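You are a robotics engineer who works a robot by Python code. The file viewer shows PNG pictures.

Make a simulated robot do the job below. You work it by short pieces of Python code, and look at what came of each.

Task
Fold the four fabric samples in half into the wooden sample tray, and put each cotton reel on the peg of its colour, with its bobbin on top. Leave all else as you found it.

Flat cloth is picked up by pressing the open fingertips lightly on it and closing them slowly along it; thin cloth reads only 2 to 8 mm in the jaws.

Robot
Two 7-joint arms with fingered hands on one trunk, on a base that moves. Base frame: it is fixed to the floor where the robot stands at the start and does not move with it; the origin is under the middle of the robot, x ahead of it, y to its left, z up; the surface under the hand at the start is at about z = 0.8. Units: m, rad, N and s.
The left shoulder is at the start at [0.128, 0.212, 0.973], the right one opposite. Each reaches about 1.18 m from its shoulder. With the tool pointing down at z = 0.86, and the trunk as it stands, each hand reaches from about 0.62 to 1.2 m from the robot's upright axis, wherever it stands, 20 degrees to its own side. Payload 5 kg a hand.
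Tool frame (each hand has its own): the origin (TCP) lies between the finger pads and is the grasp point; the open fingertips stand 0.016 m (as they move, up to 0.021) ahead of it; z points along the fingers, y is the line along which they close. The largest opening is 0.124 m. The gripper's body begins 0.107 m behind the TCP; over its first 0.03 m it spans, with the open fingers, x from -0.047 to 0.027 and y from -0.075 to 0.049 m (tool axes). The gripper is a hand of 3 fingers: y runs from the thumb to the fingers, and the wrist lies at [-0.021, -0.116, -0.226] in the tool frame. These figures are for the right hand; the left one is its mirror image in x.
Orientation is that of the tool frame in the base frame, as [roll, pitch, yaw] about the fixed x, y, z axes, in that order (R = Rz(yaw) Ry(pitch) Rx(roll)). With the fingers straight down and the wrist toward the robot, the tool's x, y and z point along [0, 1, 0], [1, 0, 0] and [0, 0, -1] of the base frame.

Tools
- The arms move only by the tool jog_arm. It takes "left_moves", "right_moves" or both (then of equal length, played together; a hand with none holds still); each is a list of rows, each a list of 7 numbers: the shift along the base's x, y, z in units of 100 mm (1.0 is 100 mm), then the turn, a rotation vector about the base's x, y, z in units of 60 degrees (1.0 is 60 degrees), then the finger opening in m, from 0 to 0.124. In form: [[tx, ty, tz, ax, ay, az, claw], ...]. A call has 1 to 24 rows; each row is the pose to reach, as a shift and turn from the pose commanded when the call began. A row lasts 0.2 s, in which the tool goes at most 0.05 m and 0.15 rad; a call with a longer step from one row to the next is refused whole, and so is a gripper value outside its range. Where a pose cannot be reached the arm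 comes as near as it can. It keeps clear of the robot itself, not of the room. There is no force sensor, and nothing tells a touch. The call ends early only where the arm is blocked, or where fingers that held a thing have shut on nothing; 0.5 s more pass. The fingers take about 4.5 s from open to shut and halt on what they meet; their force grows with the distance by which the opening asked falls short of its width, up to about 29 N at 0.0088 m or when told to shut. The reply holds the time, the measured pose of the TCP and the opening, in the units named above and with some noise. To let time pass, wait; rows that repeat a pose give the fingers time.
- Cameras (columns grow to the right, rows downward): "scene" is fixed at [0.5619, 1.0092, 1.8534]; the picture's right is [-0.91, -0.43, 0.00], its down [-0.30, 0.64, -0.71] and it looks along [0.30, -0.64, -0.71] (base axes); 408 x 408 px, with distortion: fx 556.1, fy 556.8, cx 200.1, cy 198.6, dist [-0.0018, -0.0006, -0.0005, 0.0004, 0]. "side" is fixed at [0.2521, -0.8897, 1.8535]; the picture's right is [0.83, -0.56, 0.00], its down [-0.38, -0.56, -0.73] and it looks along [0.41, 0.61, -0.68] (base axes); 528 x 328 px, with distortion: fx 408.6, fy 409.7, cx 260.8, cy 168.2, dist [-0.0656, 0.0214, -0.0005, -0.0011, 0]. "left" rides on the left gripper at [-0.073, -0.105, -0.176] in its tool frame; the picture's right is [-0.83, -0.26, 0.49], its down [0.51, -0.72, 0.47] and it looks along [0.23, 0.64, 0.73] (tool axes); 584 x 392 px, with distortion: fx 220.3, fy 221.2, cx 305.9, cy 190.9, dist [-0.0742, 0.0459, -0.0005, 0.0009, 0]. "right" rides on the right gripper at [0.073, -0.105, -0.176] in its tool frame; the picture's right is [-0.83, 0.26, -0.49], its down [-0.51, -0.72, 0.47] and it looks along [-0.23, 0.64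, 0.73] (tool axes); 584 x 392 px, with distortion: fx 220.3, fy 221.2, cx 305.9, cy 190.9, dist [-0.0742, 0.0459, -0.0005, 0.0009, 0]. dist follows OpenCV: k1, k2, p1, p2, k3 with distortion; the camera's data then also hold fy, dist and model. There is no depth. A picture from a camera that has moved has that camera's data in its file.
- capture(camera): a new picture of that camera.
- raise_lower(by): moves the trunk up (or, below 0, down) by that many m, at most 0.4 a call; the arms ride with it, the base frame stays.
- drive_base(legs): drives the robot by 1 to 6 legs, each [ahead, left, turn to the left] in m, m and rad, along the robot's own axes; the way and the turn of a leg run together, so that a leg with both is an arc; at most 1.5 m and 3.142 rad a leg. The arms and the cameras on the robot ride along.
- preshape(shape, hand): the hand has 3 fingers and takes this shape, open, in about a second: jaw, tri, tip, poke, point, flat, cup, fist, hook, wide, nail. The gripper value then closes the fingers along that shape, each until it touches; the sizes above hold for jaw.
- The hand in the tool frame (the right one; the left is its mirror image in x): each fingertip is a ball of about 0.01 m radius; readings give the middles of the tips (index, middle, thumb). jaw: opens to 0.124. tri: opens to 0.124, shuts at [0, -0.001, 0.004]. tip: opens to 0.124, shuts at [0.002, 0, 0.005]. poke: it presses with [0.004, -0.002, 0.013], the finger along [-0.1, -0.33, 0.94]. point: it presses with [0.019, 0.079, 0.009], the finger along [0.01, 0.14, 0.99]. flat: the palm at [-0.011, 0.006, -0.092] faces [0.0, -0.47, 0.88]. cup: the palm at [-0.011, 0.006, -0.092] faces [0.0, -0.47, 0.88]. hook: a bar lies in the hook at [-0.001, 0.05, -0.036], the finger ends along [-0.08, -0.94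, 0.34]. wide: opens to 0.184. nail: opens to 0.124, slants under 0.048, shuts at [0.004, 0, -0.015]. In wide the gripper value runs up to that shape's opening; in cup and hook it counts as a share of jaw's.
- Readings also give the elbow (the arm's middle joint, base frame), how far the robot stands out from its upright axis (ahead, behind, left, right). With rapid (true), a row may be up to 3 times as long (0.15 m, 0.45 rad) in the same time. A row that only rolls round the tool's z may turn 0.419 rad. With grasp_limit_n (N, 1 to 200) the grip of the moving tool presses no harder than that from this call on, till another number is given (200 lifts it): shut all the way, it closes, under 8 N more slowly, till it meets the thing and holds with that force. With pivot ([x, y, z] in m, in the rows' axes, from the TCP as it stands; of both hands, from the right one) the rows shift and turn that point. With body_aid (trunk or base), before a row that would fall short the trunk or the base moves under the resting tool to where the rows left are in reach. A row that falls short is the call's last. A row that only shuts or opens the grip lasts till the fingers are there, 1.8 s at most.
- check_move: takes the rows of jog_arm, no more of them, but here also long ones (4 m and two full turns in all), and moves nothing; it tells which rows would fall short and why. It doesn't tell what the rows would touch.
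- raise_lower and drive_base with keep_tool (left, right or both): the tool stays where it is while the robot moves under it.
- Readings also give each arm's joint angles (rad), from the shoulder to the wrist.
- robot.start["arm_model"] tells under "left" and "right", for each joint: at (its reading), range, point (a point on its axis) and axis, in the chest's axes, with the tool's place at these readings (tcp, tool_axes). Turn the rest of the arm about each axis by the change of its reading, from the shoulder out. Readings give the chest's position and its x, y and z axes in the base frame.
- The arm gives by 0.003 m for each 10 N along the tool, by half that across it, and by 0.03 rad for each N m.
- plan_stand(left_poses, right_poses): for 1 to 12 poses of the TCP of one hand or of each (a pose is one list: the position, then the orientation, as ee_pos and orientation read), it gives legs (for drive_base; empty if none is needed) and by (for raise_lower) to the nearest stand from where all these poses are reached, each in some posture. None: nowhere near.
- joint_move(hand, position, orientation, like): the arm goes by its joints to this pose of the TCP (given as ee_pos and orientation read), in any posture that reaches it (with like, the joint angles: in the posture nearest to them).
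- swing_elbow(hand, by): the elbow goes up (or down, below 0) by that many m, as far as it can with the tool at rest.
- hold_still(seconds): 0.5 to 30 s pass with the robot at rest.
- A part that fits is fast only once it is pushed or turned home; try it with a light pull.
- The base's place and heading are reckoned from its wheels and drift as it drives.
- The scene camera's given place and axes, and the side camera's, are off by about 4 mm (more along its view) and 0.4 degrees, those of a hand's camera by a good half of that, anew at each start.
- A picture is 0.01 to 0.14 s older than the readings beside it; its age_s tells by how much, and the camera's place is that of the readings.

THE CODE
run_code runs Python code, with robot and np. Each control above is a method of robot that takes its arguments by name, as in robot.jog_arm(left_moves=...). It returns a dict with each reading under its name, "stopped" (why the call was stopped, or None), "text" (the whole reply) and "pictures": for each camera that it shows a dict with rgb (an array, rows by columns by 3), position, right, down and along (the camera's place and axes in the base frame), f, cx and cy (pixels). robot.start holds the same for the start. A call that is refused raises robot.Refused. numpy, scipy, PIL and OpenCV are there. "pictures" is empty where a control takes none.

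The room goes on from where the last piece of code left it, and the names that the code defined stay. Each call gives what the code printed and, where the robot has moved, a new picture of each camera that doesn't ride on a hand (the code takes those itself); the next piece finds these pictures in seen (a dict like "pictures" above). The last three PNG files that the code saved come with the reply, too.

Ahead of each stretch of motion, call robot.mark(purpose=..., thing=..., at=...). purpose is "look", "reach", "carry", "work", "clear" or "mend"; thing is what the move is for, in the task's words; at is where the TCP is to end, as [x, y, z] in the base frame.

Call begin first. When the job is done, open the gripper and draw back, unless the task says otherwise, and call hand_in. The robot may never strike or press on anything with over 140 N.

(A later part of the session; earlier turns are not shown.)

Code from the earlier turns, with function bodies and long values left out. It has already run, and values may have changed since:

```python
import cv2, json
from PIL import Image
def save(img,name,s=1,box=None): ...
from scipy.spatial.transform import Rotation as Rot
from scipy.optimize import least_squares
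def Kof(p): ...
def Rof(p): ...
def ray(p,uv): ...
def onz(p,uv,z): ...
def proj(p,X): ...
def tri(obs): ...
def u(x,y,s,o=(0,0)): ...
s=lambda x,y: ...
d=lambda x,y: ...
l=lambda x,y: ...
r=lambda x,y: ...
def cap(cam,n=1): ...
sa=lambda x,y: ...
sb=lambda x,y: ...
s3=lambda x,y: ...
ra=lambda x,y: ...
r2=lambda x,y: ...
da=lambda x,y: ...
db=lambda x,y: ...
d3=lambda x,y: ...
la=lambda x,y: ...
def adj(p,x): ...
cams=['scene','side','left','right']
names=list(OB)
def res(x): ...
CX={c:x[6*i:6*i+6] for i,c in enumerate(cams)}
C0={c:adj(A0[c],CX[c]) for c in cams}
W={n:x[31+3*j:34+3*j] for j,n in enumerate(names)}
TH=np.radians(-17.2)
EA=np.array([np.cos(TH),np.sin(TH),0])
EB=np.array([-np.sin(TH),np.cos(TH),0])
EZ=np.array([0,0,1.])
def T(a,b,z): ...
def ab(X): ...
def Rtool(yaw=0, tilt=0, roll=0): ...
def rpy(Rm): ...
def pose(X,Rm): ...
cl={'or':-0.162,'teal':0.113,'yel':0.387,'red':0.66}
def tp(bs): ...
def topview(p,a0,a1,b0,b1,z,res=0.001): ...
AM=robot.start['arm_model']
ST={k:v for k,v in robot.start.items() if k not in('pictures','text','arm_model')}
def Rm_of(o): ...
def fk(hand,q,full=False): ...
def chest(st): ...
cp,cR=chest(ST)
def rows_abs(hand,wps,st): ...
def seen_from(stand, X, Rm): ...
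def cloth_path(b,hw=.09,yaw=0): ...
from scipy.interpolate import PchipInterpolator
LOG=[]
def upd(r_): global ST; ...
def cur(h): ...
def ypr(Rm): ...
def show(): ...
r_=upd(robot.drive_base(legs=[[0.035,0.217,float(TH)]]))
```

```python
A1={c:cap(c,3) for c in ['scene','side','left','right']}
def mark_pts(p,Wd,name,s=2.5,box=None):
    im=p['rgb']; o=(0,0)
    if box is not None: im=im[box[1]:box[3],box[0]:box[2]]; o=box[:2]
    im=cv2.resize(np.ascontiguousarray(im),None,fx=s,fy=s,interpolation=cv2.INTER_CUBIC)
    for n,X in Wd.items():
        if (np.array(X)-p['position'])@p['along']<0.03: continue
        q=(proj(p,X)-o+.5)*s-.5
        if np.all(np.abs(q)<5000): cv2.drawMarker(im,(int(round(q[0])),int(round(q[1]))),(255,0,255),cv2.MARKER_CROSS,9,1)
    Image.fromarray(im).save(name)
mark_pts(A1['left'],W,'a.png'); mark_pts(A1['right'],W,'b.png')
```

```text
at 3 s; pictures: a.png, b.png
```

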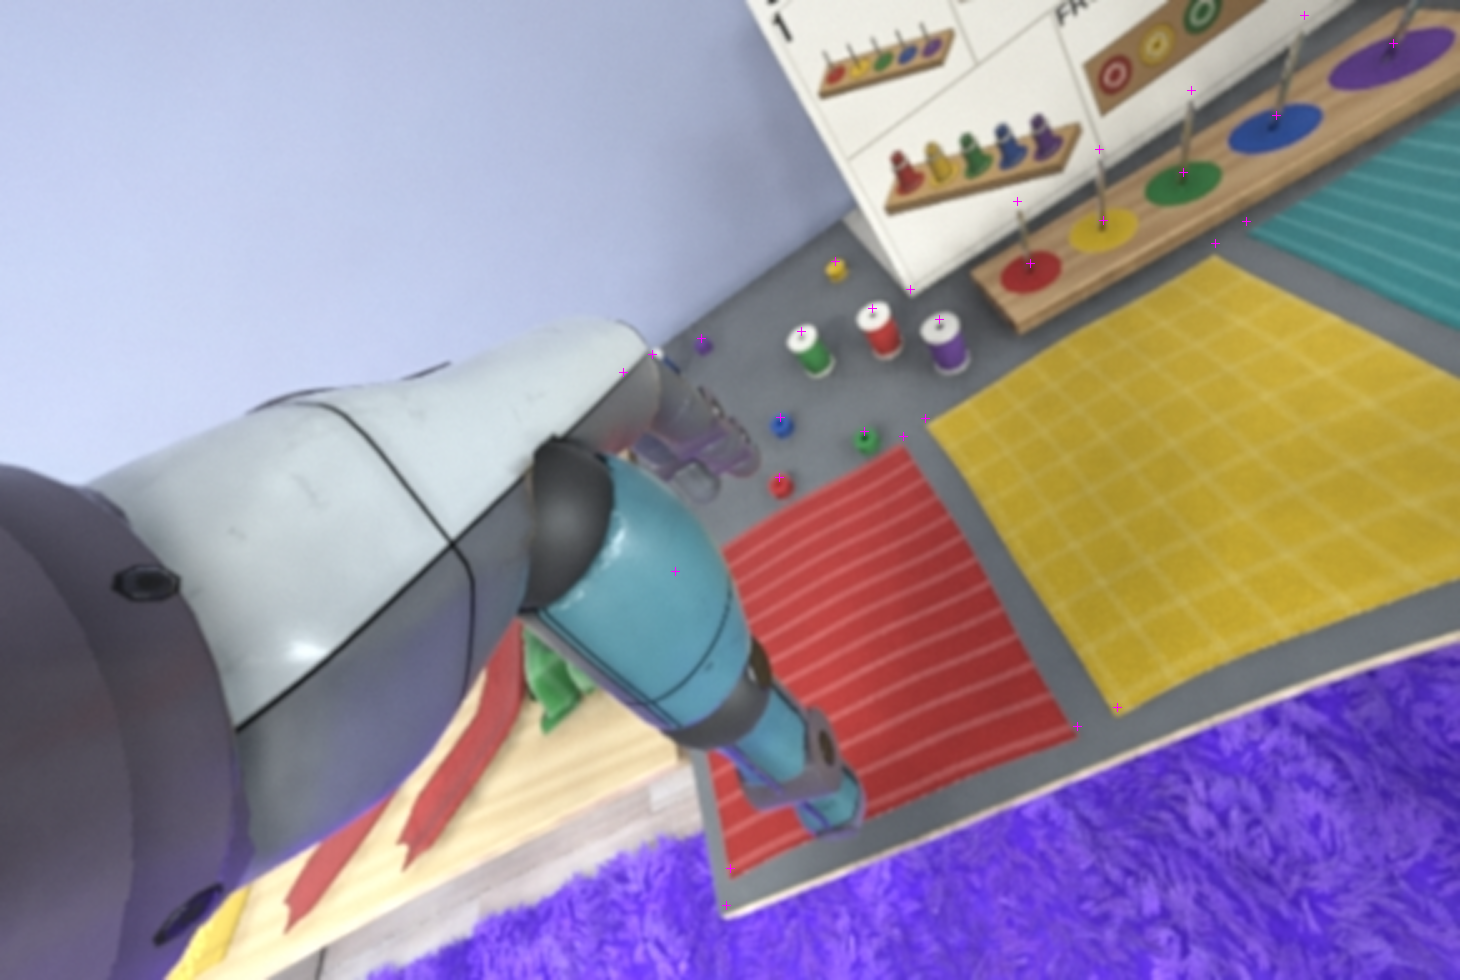

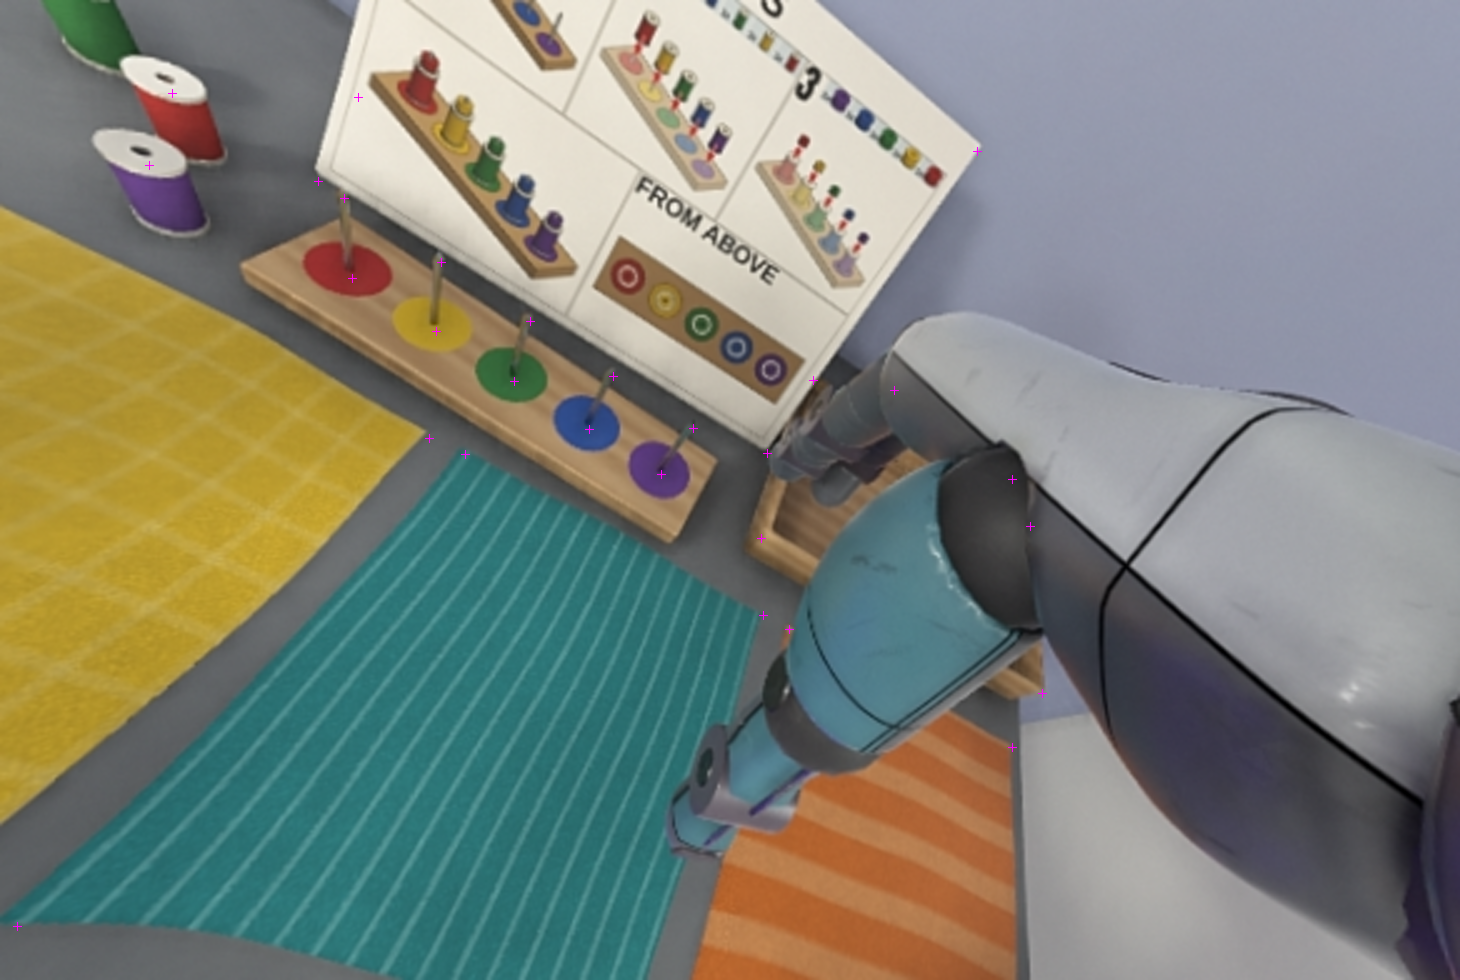

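```python
from scipy.ndimage import map_coordinates, gaussian_filter1d
COLS=['red','yel','grn','blu','pur']
def circ(Cn,r,n=48,axis=(0,0,1),ph=None):
    ax=np.array(axis,float); ax/=np.linalg.norm(ax); e1=EA-ax*(EA@ax); e1/=np.linalg.norm(e1); e2=np.cross(ax,e1)
    t=np.arange(n)*2*np.pi/n if ph is None else ph
    return np.array(Cn)+r*(np.cos(t)[:,None]*e1+np.sin(t)[:,None]*e2)
def samp(p,uv):
    f=p['f32'] if 'f32' in p else p['rgb'].astype(np.float32)
    return np.stack([map_coordinates(f[:,:,k],[uv[...,1],uv[...,0]],order=1,mode='nearest') for k in range(3)],-1)
def normals(uv):
    t=np.roll(uv,-1,0)-np.roll(uv,1,0); n=np.stack([t[:,1],-t[:,0]],1); n/=np.linalg.norm(n,axis=1)[:,None]
    if np.mean(np.sum(n*(uv-uv.mean(0)),1))<0: n=-n
    return n
def edges(p,uv,n,w=4,sig=.7):
    ts=np.arange(-w-2.5,w+2.51,.25); Pn=uv[:,None,:]+ts[None,:,None]*n[:,None,:]
    v=samp(p,Pn); g=np.linalg.norm(gaussian_filter1d(v,sig*4,axis=1,order=1),axis=2)*4
    g2=g.copy(); g2[:,np.abs(ts)>w]=0; i=np.clip(g2.argmax(1),10,len(ts)-11); k=np.arange(len(uv))
    a,b,c=g[k,i-1],g[k,i],g[k,i+1]; dd=np.clip((a-c)/(2*(a-2*b+c)-1e-9),-1,1)
    e=uv+(ts[i]+dd*.25)[:,None]*n
    H,Wd=p['rgb'].shape[:2]; ok=(b>=a)&(b>=c)&(e[:,0]>3)&(e[:,0]<Wd-4)&(e[:,1]>3)&(e[:,1]<H-4)
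    return e,b,v[k,i-9],v[k,i+9],ok
def chroma(v): return v/(v.sum(-1,keepdims=True)+1e-6)
def hsv(v): return cv2.cvtColor((np.clip(v,0,255)/255).astype(np.float32).reshape(-1,1,3),cv2.COLOR_RGB2HSV).reshape(v.shape)
HUE={'red':358,'yel':48,'grn':128,'blu':220,'pur':270}
def iscol(v,c,smin=.42):
    h=hsv(v); return (np.abs((h[...,0]-HUE[c]+180)%360-180)<(9 if c=='yel' else 20))&(h[...,1]>(max(smin,.58) if c=='yel' else smin))
def iswood(v):
    h=hsv(v); return (np.abs(h[...,0]-29)<13)&(h[...,1]>.2)&(h[...,1]<.6)
RD=0.025
def disc_obs(p,w,Wp=None):
    out=[]
    for c in COLS:
        X=circ((Wp or W)['peg_'+c],RD,64)
        if np.min((X-p['position'])@p['along'])<0.03: continue
        uv=proj(p,X); n=normals(uv); e,g,vi,vo,ok=edges(p,uv,n,w)
        ok&=iscol(vi,c)&iswood(vo)&(g>5)
        out.append((c,X[ok],e[ok],n[ok],np.where(ok)[0]))
    return out
def fit_board(p,prior=(.01,.01),ws=(7,4,2,1.5),extra=(),verbose=True):
    x=np.zeros(7)
    for w in ws:
        ob=disc_obs(adj(p,x),w); X=np.vstack([o[1] for o in ob]); E=np.vstack([o[2] for o in ob]); N=np.vstack([o[3] for o in ob])
        def f(x):
            q=adj(p,x); r=[(np.sum((proj(q,X)-E)*N,1)+x[6])/.25,x[:3]/prior[0],x[3:6]/prior[1],[x[6]/.15]]
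            for Xe,uv in extra: r.append((proj(q,Xe)-uv)/.3)
            return np.concatenate(r)
        so=least_squares(f,x,loss='soft_l1',x_scale=[.001]*3+[.003]*3+[.1]); x=so.x
    if verbose: print('board fit',[(o[0],len(o[1])) for o in ob],'rms px',round(float(np.sqrt(np.mean((so.fun[:len(X)]*.25)**2))),3),'dpos abz',ab(x[:3]),'drot',np.degrees(x[3:6]).round(2),'bias',x[6].round(2))
    return adj(p,x),x
# joint estimate of disc centres and radius from the start views
for c in cams:
    ob=disc_obs(C0[c],2)
    for col,X,E,N,_ in ob:
        if len(X)>30:
            Q=np.array([onz(C0[c],e,W['peg_'+col][2]) for e in E])
            so=least_squares(lambda v:np.linalg.norm(Q[:,:2]-v[:2],axis=1)-v[2],list(W['peg_'+col][:2])+[RD],loss='soft_l1',f_scale=.0003)
            print(c,col,len(X),ab(list(so.x[:2])+[0])[:2],so.x[2].round(5))
```

```text
scene red 64 [0.8467 0.367 ] 0.0246
scene yel 64 [0.843  0.3031] 0.02457
scene grn 58 [0.8402 0.2391] 0.02445
scene blu 64 [0.8368 0.1753] 0.02435
scene pur 61 [0.8335 0.1115] 0.02456
side blu 58 [0.8363 0.1756] 0.02449
side pur 57 [0.833  0.1113] 0.02473
left red 63 [0.8472 0.3674] 0.02414
left yel 63 [0.8435 0.3035] 0.02447
left grn 59 [0.8404 0.2396] 0.02425
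left blu 60 [0.8368 0.1758] 0.02434
right red 63 [0.8465 0.367 ] 0.02479
right yel 64 [0.8431 0.3029] 0.02477
right grn 59 [0.8402 0.2388] 0.02464
right blu 61 [0.837  0.1747] 0.0246
right pur 60 [0.8338 0.1107] 0.02472
at 3 s; pictures: none, as the robot has not moved
```

```python
dv=np.array([.0131,.256]); dv/=np.linalg.norm(dv)
ZB=.8224; ZP=.8874; ZT=.8025
for i,c in enumerate(COLS):
    q=np.array([.8401,.2389])+dv*.064*(2-i); W['peg_'+c]=T(q[0],q[1],ZB); W['tip_'+c]=T(q[0],q[1],ZP)
RD=.0248
l2=lambda x,y:u(x,y,2.5)
ex={'left':[(W['red_nl'],l2(731,879)),(W['red_nr'],l2(1078,735)),(W['yel_nl'],l2(1118,717)),(W['red_fr'],l2(905,445)),(W['yel_fl'],l2(927,427)),(W['reel_grn'],l2(802,337)),(W['reel_pur'],l2(940,326))],
    'right':[(W['card_tr'],l2(982,146)),(W['reel_pur'],l2(141,151)),(W['reel_red'],l2(165,78)),(W['yel_fr'],l2(427,431)),(W['teal_fr'],l2(761,612))]}
for c in('left','right'):
    p=adj(A1[c],np.r_[Rot.from_euler('z',TH).apply(CX[c][:3]),Rot.from_euler('z',TH).apply(CX[c][3:])])
    q,x=fit_board(p,extra=ex[c])
    hand=ST[c+'_ee_pos']; print(c,'true - told at the TCP',ab(x[:3]+np.cross(x[3:6],np.array(hand)-p['position'])))
    for n in ('peg_grn','or_fr','tray_fr','red_fr'):
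        print('  ',n,'true - told',ab(x[:3]+np.cross(x[3:6],W[n]-p['position'])))
```

```text
board fit [('red', 64), ('yel', 62), ('grn', 57), ('blu', 62), ('pur', 54)] rms px 0.154 dpos abz [ 0.0061 -0.0006  0.0024] drot [-0.02  0.51 -0.36] bias -0.21
left true - told at the TCP [ 0.005  -0.0017  0.0013]
   peg_grn true - told [ 0.0011 -0.0039  0.0003]
   or_fr true - told [-0.0023 -0.0036  0.0023]
   tray_fr true - told [-0.002  -0.005   0.0003]
   red_fr true - told [ 0.0028 -0.0035 -0.    ]
board fit [('red', 63), ('yel', 63), ('grn', 60), ('blu', 62), ('pur', 59)] rms px 0.142 dpos abz [ 0.0011 -0.0021 -0.0015] drot [-0.04 -0.1  -0.24] bias -0.03
right true - told at the TCP [ 0.0011 -0.0025 -0.0013]
   peg_grn true - told [ 0.0022 -0.0032 -0.001 ]
   or_fr true - told [-0.     -0.003  -0.0011]
   tray_fr true - told [-0.0001 -0.004  -0.0006]
   red_fr true - told [ 0.0035 -0.0029 -0.0012]
at 3 s; pictures: none, as the robot has not moved
```

```python
CMD={h:[*cur(h),0.124] for h in('left','right')}
def plan(wp,step=.04,rstep=.12,n=None,ease=(True,True),gshape=None):
    """wp: {hand:[(X,R,g),...]} with equal counts; returns absolute rows on a smooth path."""
    m=len(next(iter(wp.values()))); seq={}
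    for h in wp:
        X0,R0,g0=CMD[h]; seq[h]=np.array([np.r_[X0,0,0,0,g0]]+[np.r_[X,Rot.from_matrix(Rm@R0.T).as_rotvec(),g] for X,Rm,g in wp[h]])
    def cost(a): 
        dd=np.diff(a,axis=0); return np.maximum(np.linalg.norm(dd[:,:3],axis=1)/step,np.linalg.norm(dd[:,3:6],axis=1)/rstep)
    k=np.r_[0,np.cumsum(np.maximum(np.max([cost(a) for a in seq.values()],0),.3))]
    F={h:PchipInterpolator(k,seq[h]) for h in wp}; uu=np.linspace(0,k[-1],600)
    sl=np.r_[0,np.cumsum(np.maximum(np.max([cost(F[h](uu)) for h in wp],0),1e-5))]
    def prof(N):
        w=np.ones(N)
        if N>=4:
            if ease[0]: w[0]=.45; w[1]=.8
            if ease[1]: w[-1]=.35; w[-2]=.7
        return w
    N=n
    if N is None:
        N=1
        while prof(N).sum()<sl[-1]: N+=1
    w=prof(N); us=np.interp(np.cumsum(w)/w.sum()*sl[-1],sl,uu); out={}
    for h in wp:
        v=F[h](us); out[h]=[(a[:3],Rot.from_rotvec(a[3:6]).as_matrix()@CMD[h][1],float(np.clip(a[6],0,.124))) for a in v]
    return out
def torows(h,ab_):
    X0,R0,_=CMD[h]
    return [[float(v) for v in list((X-X0)/.1)+list(Rot.from_matrix(Rm@R0.T).as_rotvec()/np.radians(60))+[g]] for X,Rm,g in ab_]
def check(pl):
    N=len(next(iter(pl.values()))); idx=np.unique(np.linspace(0,N-1,min(N,24)).round().astype(int))
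    t=robot.check_move(**{h+'_moves':torows(h,[pl[h][i] for i in idx]) for h in pl})['text']; return t.split('\n')[0]
def play(pl,force=False,**kw):
    N=len(next(iter(pl.values())))
    if not force:
        t=check(pl)
        if not t.startswith('every row'): raise RuntimeError(t)
    for i in range(0,N,24):
        r_=upd(robot.jog_arm(**{h+'_moves':torows(h,pl[h][i:i+24]) for h in pl},**kw))
        for h in pl: CMD[h]=list(pl[h][min(i+24,N)-1])
        if r_['stopped']:
            print('STOPPED',r_['stopped'])
            for h in pl: CMD[h][:2]=cur(h)
            raise RuntimeError('stopped')
    return r_
def lag(): return {h:(ab(cur(h)[0]-CMD[h][0])*1000).round(1) for h in CMD}
def cat(*pls): return {h:sum([p[h] for p in pls],[]) for h in pls[0]}
def fl(X): return [float(v) for v in X]
SG={'left':1,'right':-1}; HW=.09
def both(a,b,z,tilt=0,g=0,hw=None): return {h:(T(a,b+SG[h]*(hw or HW),z),Rtool(0,tilt),g) for h in SG}
def wps(*bs): return {h:[b[h] for b in bs] for h in SG}
BO=-.159
w1={'left':(T(.63,.10,.94),Rtool(),.06),'right':(T(.66,-.18,.94),Rtool(),.06)}
pl=plan(wps(w1,both(.651,BO,.845,0,.05)),step=.042); print(len(pl['left']),check(pl))
robot.mark(purpose='reach',thing='orange fabric sample',at=fl(T(.651,BO-HW,.824)))
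play(pl); show(); print(lag())
A={c:cap(c) for c in('left','right')}
mark_pts(A['left'],W,'a.png',2); mark_pts(A['right'],W,'b.png',2)
```

```text
19 every row is in reach
left abz [ 0.6508 -0.068   0.8447] yaw,tilt,roll [ 0.02 -0.21 -0.11] grip 0.0504 elbow [0.598 0.392 1.06 ] q [2.48, -0.007, -1.52, 1.782, 1.124, -1.709, 1.744]
    tips [[-0.0082, 0.0338, 0.0048], [0.015, 0.0349, 0.0046], [-0.0004, -0.0358, 0.0037]]
right abz [ 0.6514 -0.2479  0.8454] yaw,tilt,roll [-0.32  0.21  0.  ] grip 0.0514 elbow [ 0.152 -0.473  0.982] q [2.293, 1.6, -1.333, 2.155, 1.342, -1.218, 0.606]
    tips [[0.0084, 0.0348, 0.0052], [-0.0148, 0.0354, 0.0048], [0.0002, -0.0364, 0.0038]]
t 7.1 stopped None base [0.0687, 0.2061, -0.299] chest [0.1729, 0.1748, 0.9865]
{'left': array([-0.2,  1. , -0.3]), 'right': array([0.4, 1.1, 0.4])}
at 7 s; pictures: scene, side, a.png, b.png
```

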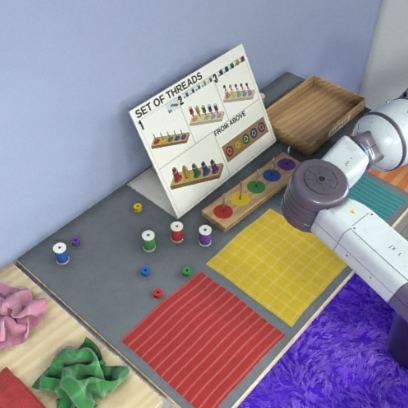

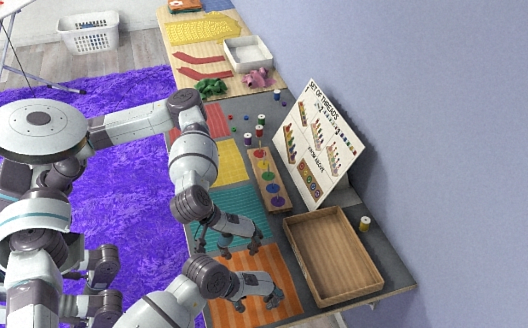

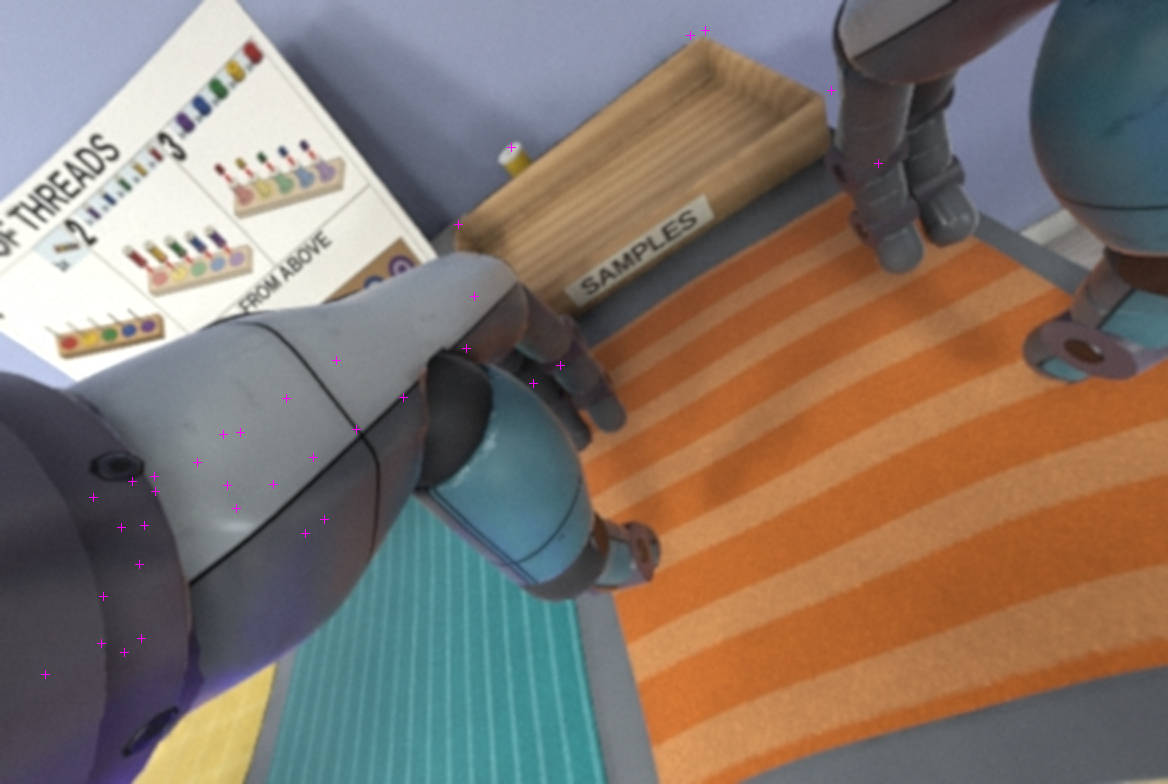

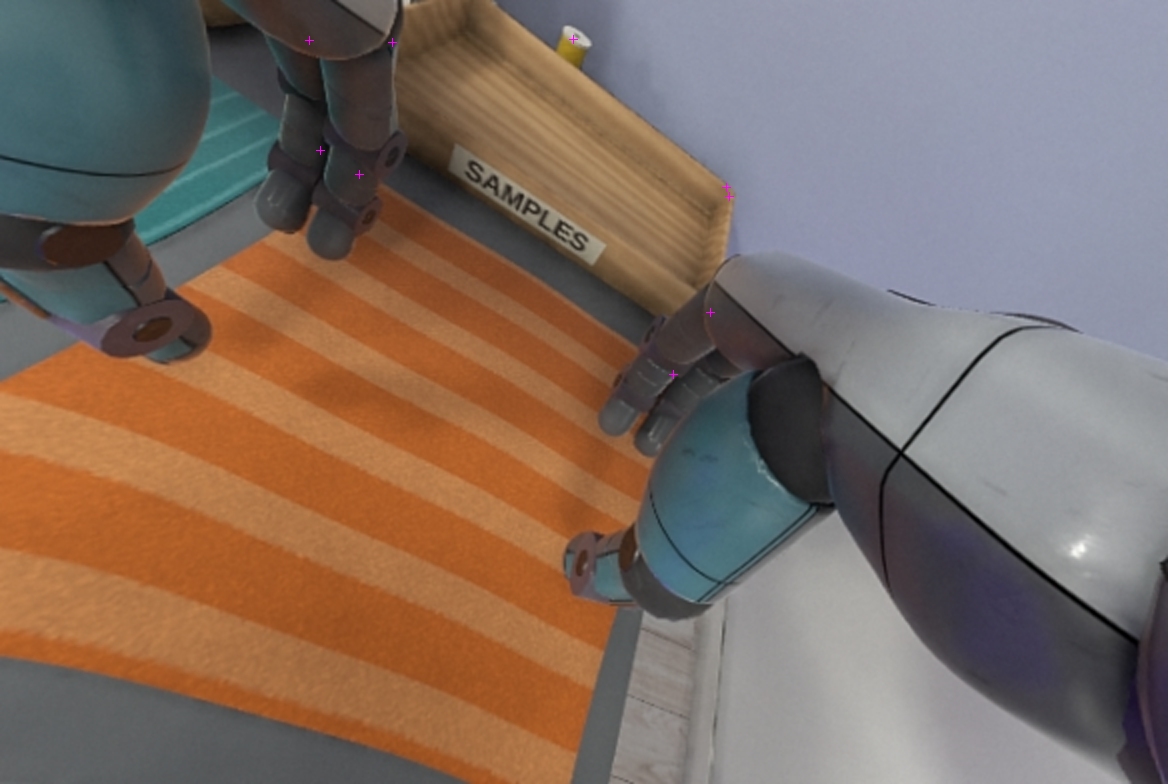

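```python
def tv(p,a0,a1,b0,b1,z,res=.0005,marks=(),grid=.05):
    im=topview(p,a0,a1,b0,b1,z,res).copy()
    for a in np.arange(np.ceil(a0/grid)*grid,a1,grid):
        y=int(round((a1-a)/res)); cv2.line(im,(0,y),(14,y),(255,255,255),1); cv2.putText(im,'%.2f'%a,(16,y+4),0,.4,(255,255,255),1)
        for b in np.arange(np.ceil(b0/grid)*grid,b1,grid): cv2.drawMarker(im,(int(round((b1-b)/res)),y),(255,255,255),cv2.MARKER_CROSS,5,1)
    for b in np.arange(np.ceil(b0/grid)*grid,b1,grid):
        x_=int(round((b1-b)/res)); cv2.putText(im,'%.2f'%b,(x_-16,12),0,.4,(255,255,255),1)
    for X in marks:
        q=ab(X); cv2.drawMarker(im,(int(round((b1-q[1])/res)),int(round((a1-q[0])/res))),(255,0,255),cv2.MARKER_CROSS,11,1)
    return im
def tips(h):
    X,Rm=cur(h); return [X+Rm@np.array(t) for t in ST[h+'_fingertips']]
mk=tips('left')+tips('right')
Image.fromarray(np.hstack([tv(A[c],.49,.83,-.33,.0,.8035,marks=mk) for c in('left','right')])).save('a.png')
```

```text
at 7 s; pictures: a.png
```

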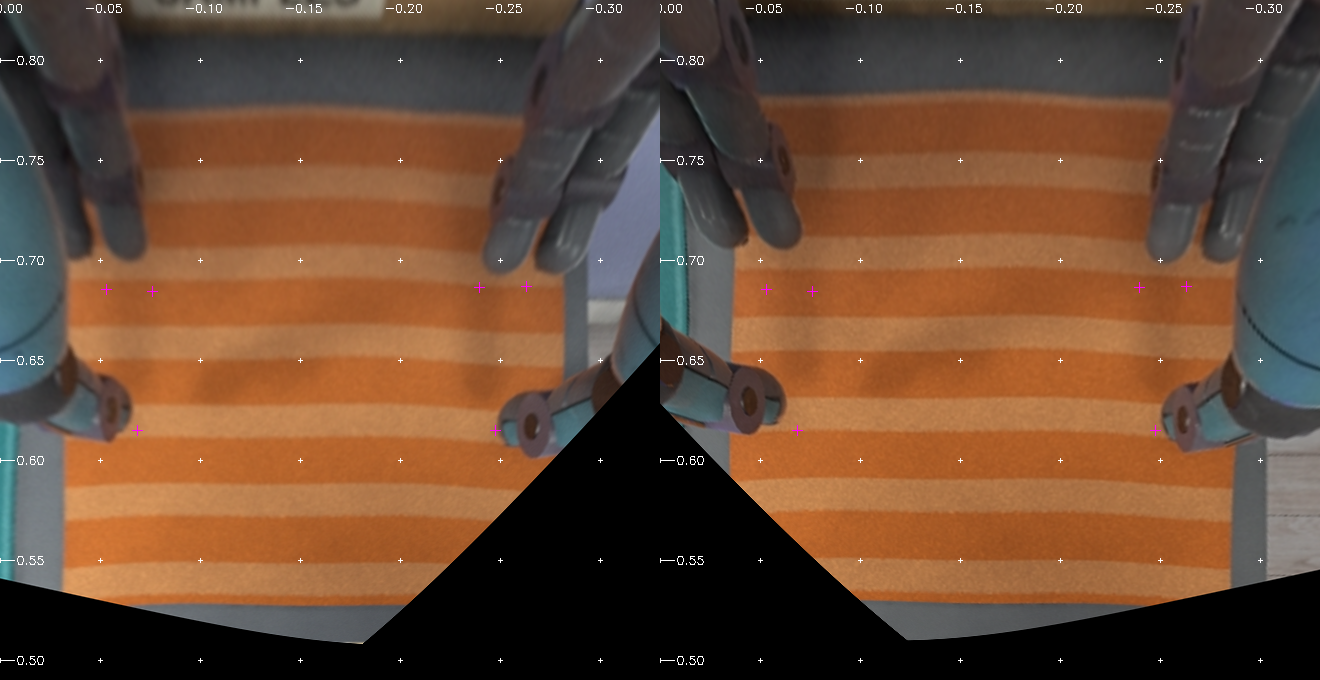

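```python
pl=plan(wps(both(.652,BO,.8195,0,.05)),n=4); play(pl); show(); print(lag())
A={c:cap(c) for c in('left','right')}
Image.fromarray(np.hstack([A['left']['rgb'],A['right']['rgb']])).save('a.png')
```

```text
left abz [ 0.6519 -0.0684  0.8196] yaw,tilt,roll [ 0.02 -0.21 -0.11] grip 0.0504 elbow [0.601 0.392 1.044] q [2.447, -0.007, -1.546, 1.791, 1.089, -1.696, 1.758]
    tips [[-0.0082, 0.0338, 0.0048], [0.015, 0.0349, 0.0046], [-0.0004, -0.0358, 0.0037]]
right abz [ 0.6523 -0.2483  0.8196] yaw,tilt,roll [-0.32  0.21  0.  ] grip 0.0514 elbow [ 0.148 -0.474  0.98 ] q [2.253, 1.609, -1.353, 2.164, 1.306, -1.168, 0.621]
    tips [[0.0084, 0.0348, 0.0052], [-0.0148, 0.0354, 0.0048], [0.0002, -0.0364, 0.0038]]
t 8.3 stopped None base [0.0687, 0.2061, -0.299] chest [0.1728, 0.1746, 0.9865]
{'left': array([-0.1,  0.6,  0.1]), 'right': array([0.3, 0.7, 0.1])}
at 8 s; pictures: scene, side, a.png
```

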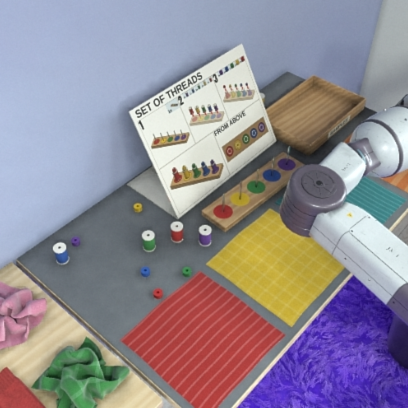

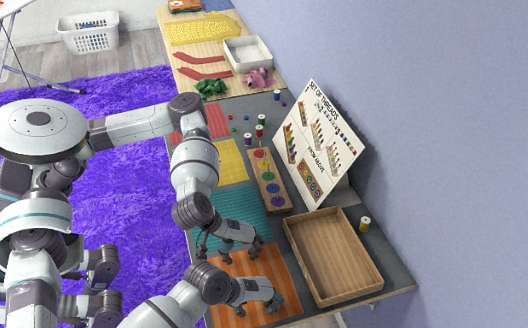

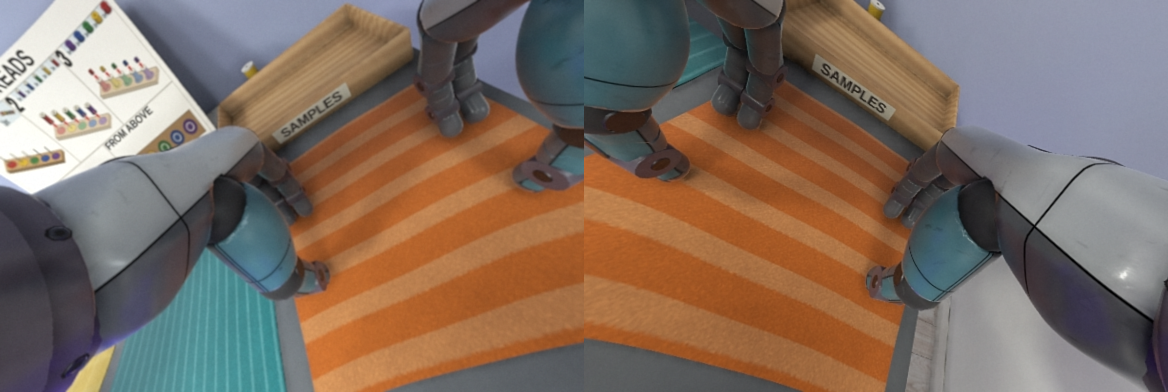

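```python
pl=plan(wps(both(.652,BO,.8165,0,.05)),n=1); play(pl); show(); print(lag())
```

```text
left abz [ 0.6523 -0.0684  0.8165] yaw,tilt,roll [ 0.02 -0.09 -0.11] grip 0.0504 elbow [0.601 0.391 1.042] q [2.443, -0.009, -1.55, 1.791, 1.084, -1.695, 1.759]
    tips [[-0.0082, 0.0338, 0.0048], [0.015, 0.0349, 0.0046], [-0.0004, -0.0358, 0.0037]]
right abz [ 0.6522 -0.2481  0.8163] yaw,tilt,roll [-0.32  0.09  0.  ] grip 0.0514 elbow [ 0.148 -0.474  0.98 ] q [2.248, 1.609, -1.356, 2.166, 1.3, -1.161, 0.623]
    tips [[0.0084, 0.0348, 0.0052], [-0.0148, 0.0354, 0.0048], [0.0002, -0.0364, 0.0038]]
t 8.9 stopped None base [0.0687, 0.2061, -0.299] chest [0.1729, 0.1746, 0.9865]
{'left': array([0.3, 0.6, 0. ]), 'right': array([ 0.2,  0.9, -0.2])}
at 9 s; pictures: scene, side
```

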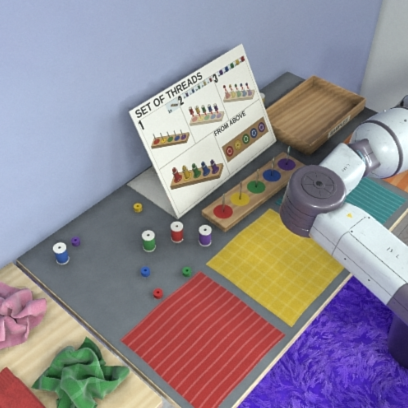

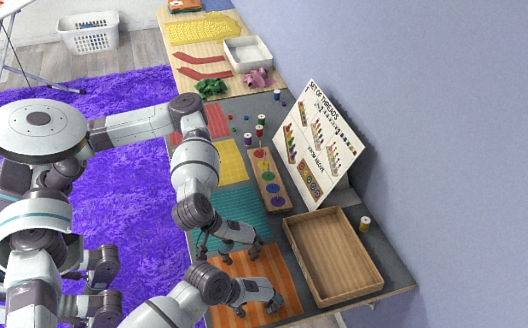

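```python
pl=plan(wps(both(.652,BO,.814,0,.05)),n=1); play(pl); show(); print(lag())
A={c:cap(c) for c in('left','right')}
save(np.hstack([A['left']['rgb'][60:330,250:584],A['right']['rgb'][60:330,0:360]]),'a.png',2.3)
```

```text
left abz [ 0.652  -0.0687  0.8156] yaw,tilt,roll [-0.09 -0.09 -0.11] grip 0.0508 elbow [0.601 0.391 1.041] q [2.442, -0.009, -1.55, 1.791, 1.082, -1.693, 1.758]
    tips [[-0.0082, 0.0338, 0.0048], [0.016, 0.035, 0.0052], [0.0002, -0.0351, 0.0026]]
right abz [ 0.6521 -0.2482  0.8154] yaw,tilt,roll [-0.32  0.21  0.  ] grip 0.0514 elbow [ 0.148 -0.474  0.98 ] q [2.244, 1.611, -1.356, 2.166, 1.299, -1.159, 0.625]
    tips [[0.0084, 0.0348, 0.0052], [-0.0148, 0.0354, 0.0048], [0.0002, -0.0364, 0.0038]]
t 9.5 stopped None base [0.0687, 0.206, -0.299] chest [0.1725, 0.1749, 0.9866]
{'left': array([-0. ,  0.3,  1.6]), 'right': array([0.1, 0.8, 1.4])}
at 10 s; pictures: scene, side, a.png
```

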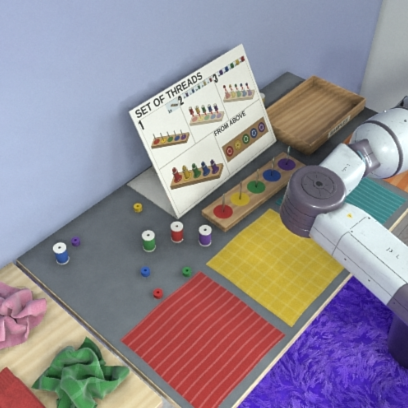

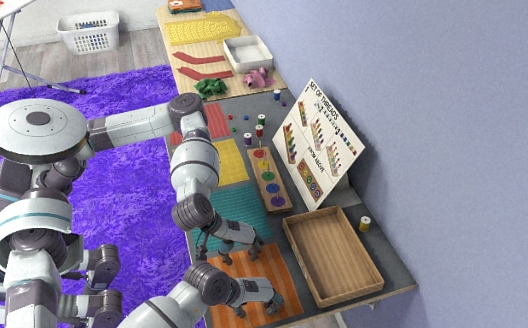

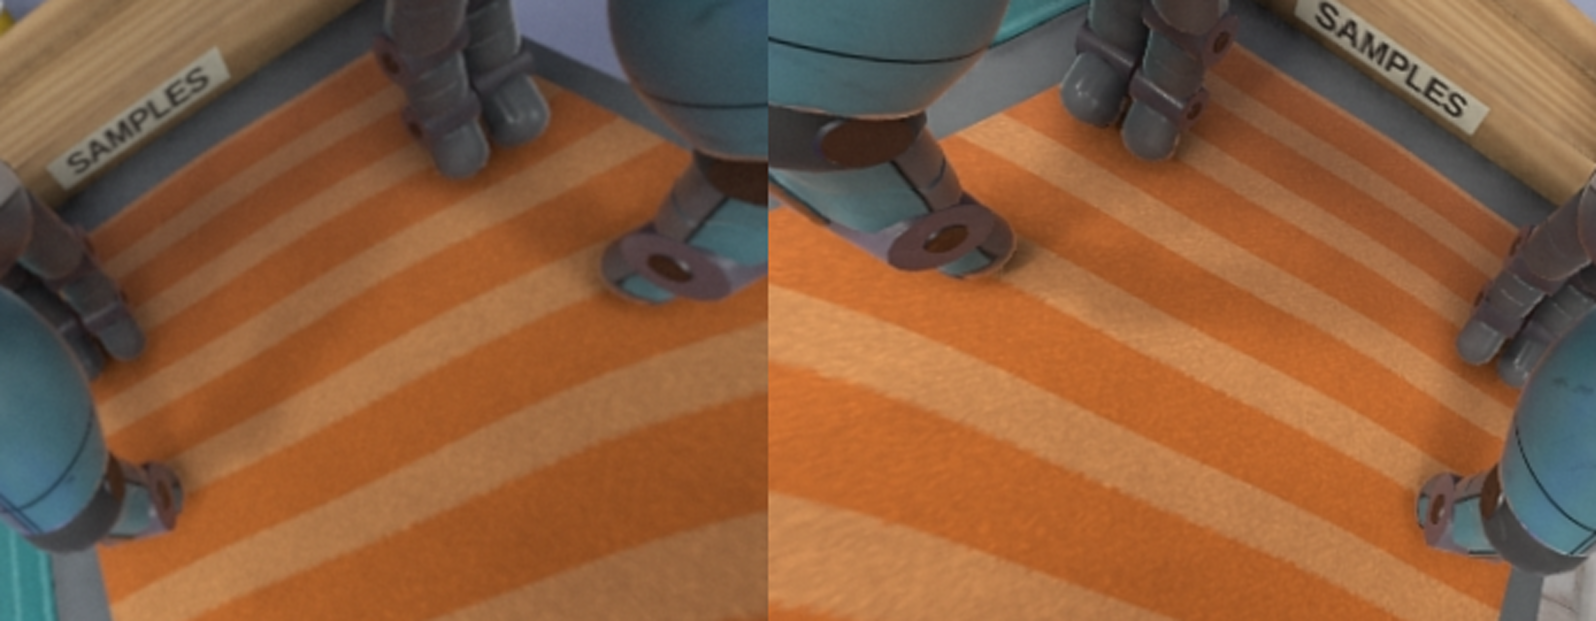

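```python
def griprows(hands,gs): return {h:[(CMD[h][0],CMD[h][1],float(g)) for g in gs] for h in hands}
play(griprows(SG,list(np.linspace(.045,0,10))+[0]),force=True); show(); print(lag())
def both_pics(name='a.png'):
    global A
    A={c:cap(c) for c in('left','right')}
    save(np.hstack([A['left']['rgb'][20:392,230:584],A['right']['rgb'][20:392,0:380]]),name,2.15)
both_pics()
```

```text
left abz [ 0.6518 -0.0679  0.8145] yaw,tilt,roll [ 0.02 -0.09 -0.11] grip 0.0066 elbow [0.601 0.392 1.041] q [2.44, -0.007, -1.552, 1.792, 1.08, -1.695, 1.763]
    tips [[-0.0089, 0.0103, 0.0043], [0.0144, 0.0087, 0.0006], [0.0, -0.0001, -0.0017]]
right abz [ 0.652  -0.2479  0.8149] yaw,tilt,roll [-0.32  0.21  0.  ] grip 0.0063 elbow [ 0.147 -0.473  0.98 ] q [2.244, 1.611, -1.358, 2.166, 1.297, -1.157, 0.625]
    tips [[0.0073, 0.0106, 0.003], [-0.0155, 0.0083, 0.0013], [0.0003, -0.0003, -0.0007]]
t 12.9 stopped None base [0.0687, 0.2061, -0.299] chest [0.1727, 0.175, 0.9865]
{'left': array([-0.2,  1.1,  0.5]), 'right': array([-0. ,  1.1,  0.9])}
at 13 s; pictures: scene, side, a.png
```

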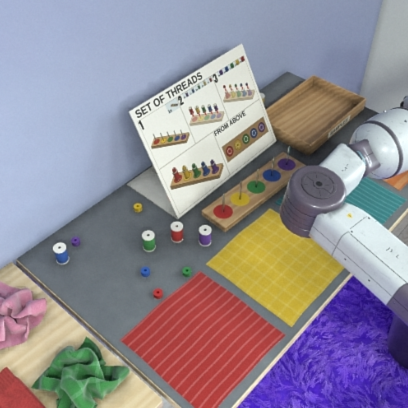

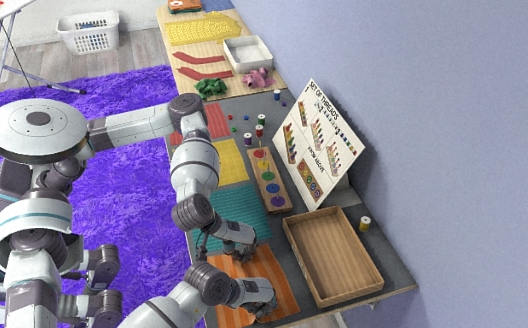

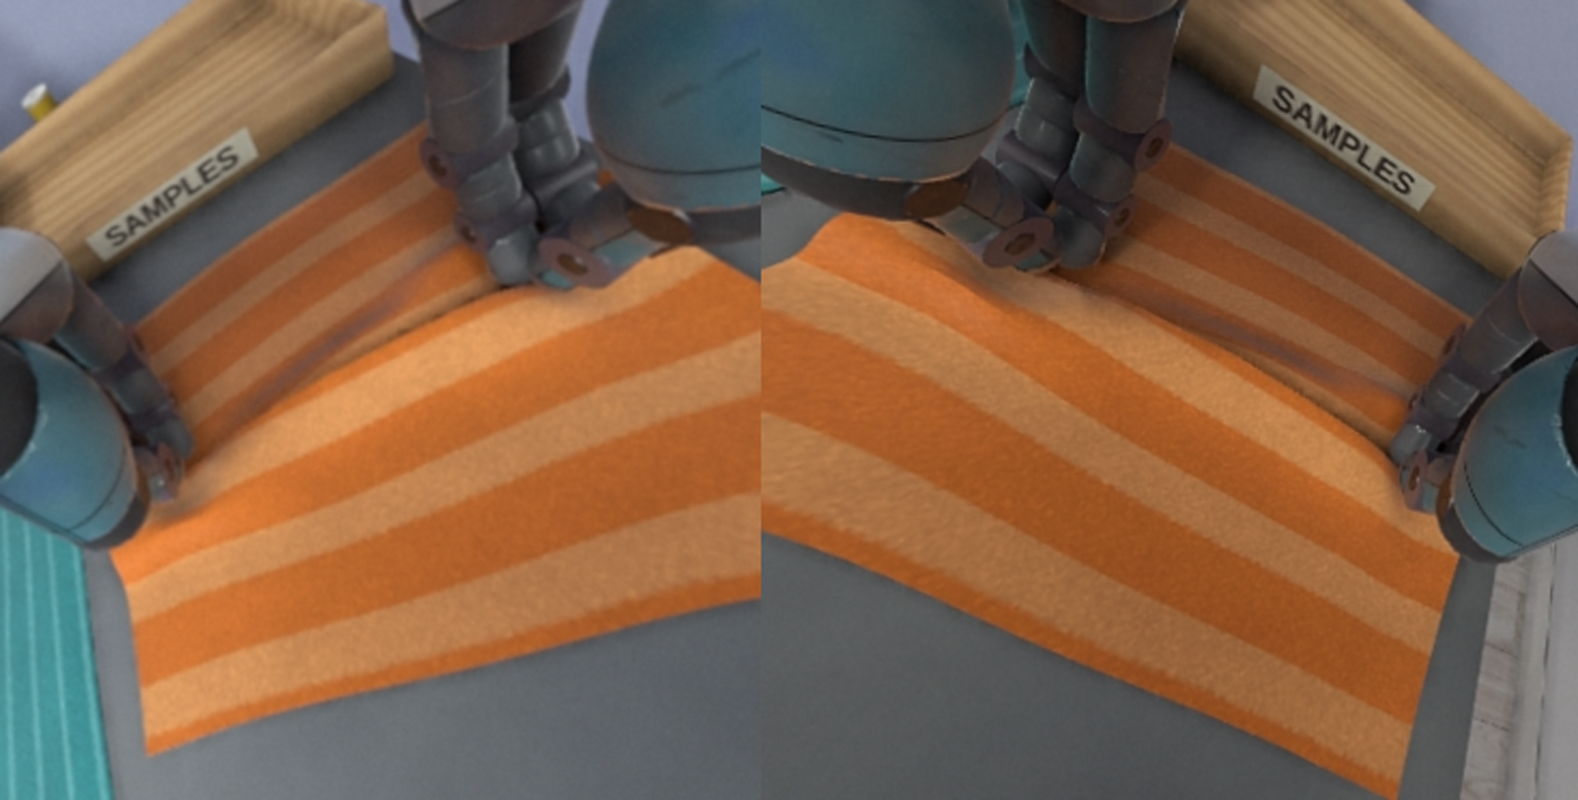

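```python
mk=tips('left')+tips('right')
Image.fromarray(np.hstack([tv(A[c],.49,.83,-.33,.0,.8035,marks=mk) for c in('left','right')])).save('b.png')
robot.mark(purpose='work',thing='orange fabric sample (fold in half)',at=fl(T(.70,-.14-HW,.985)))
pl=plan(wps(both(.654,BO,.87),both(.665,BO+.005,.94),both(.70,-.14,.985)),step=.025); print(len(pl['left']))
play(pl); show(); print(lag()); both_pics()
save(cap('side')['rgb'],'c.png',7,(190,170,400,328))
```

```text
10
STOPPED stopped in row 5 (left hand): the held thing left the tool; the commanded pose is now the measured one
Traceback (most recent call last):
  File "code20", line 6, in <module>
    play(pl); show(); print(lag()); both_pics()
    ~~~~^^^^
  File "code14", line 44, in play
    raise RuntimeError('stopped')
RuntimeError: stopped
at 15 s; pictures: scene, side, b.png
```

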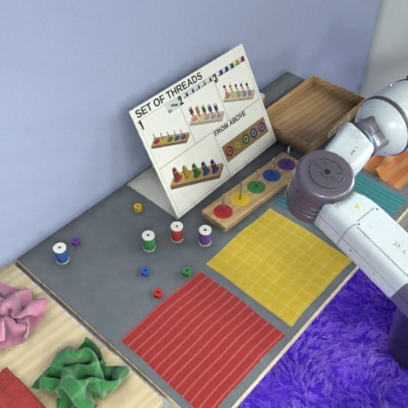

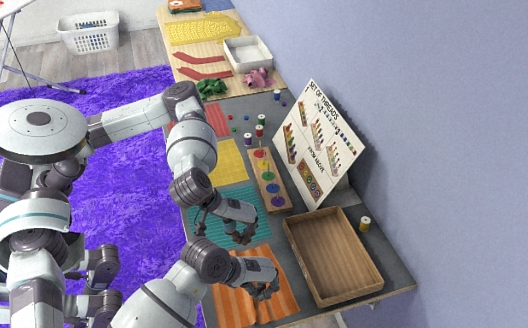

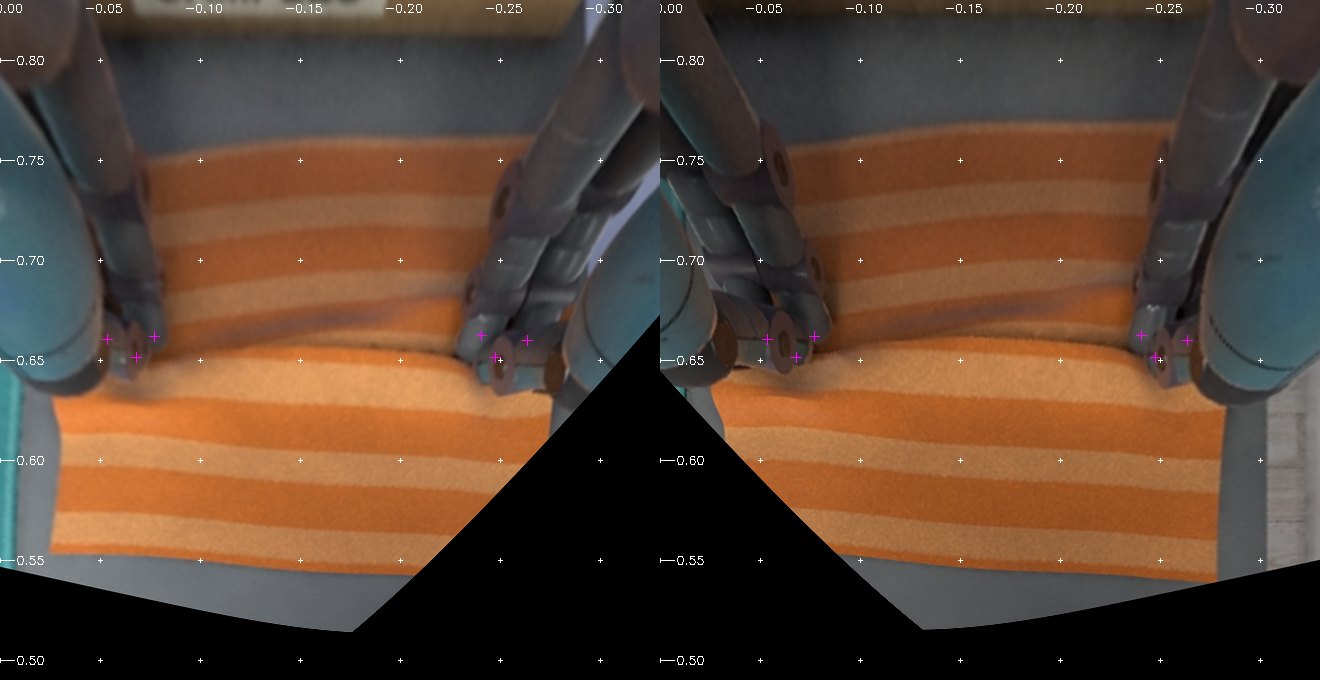

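```python
show(); both_pics()
save(cap('side')['rgb'],'c.png',7,(190,170,400,328))
```

```text
left abz [ 0.6572 -0.0664  0.9012] yaw,tilt,roll [ 0.02 -0.21 -0.11] grip 0.0 elbow [0.592 0.394 1.088] q [2.538, -0.005, -1.459, 1.738, 1.183, -1.738, 1.684]
    tips [[-0.0078, 0.0071, 0.0047], [0.0165, 0.0052, 0.0024], [0.0016, -0.0046, 0.0036]]
right abz [ 0.6576 -0.2462  0.9019] yaw,tilt,roll [-0.32  0.21  0.11] grip 0.0 elbow [ 0.173 -0.471  0.986] q [2.321, 1.552, -1.227, 2.108, 1.407, -1.333, 0.583]
    tips [[0.008, 0.0083, 0.0048], [-0.0156, 0.0045, 0.0037], [-0.0014, -0.003, 0.0029]]
t 14.5 stopped stopped in row 5 (left hand): the held thing left the tool; the commanded pose is now the measured one base [0.0686, 0.2061, -0.299] chest [0.173, 0.175, 0.986]
at 15 s; pictures: a.png, c.png
```

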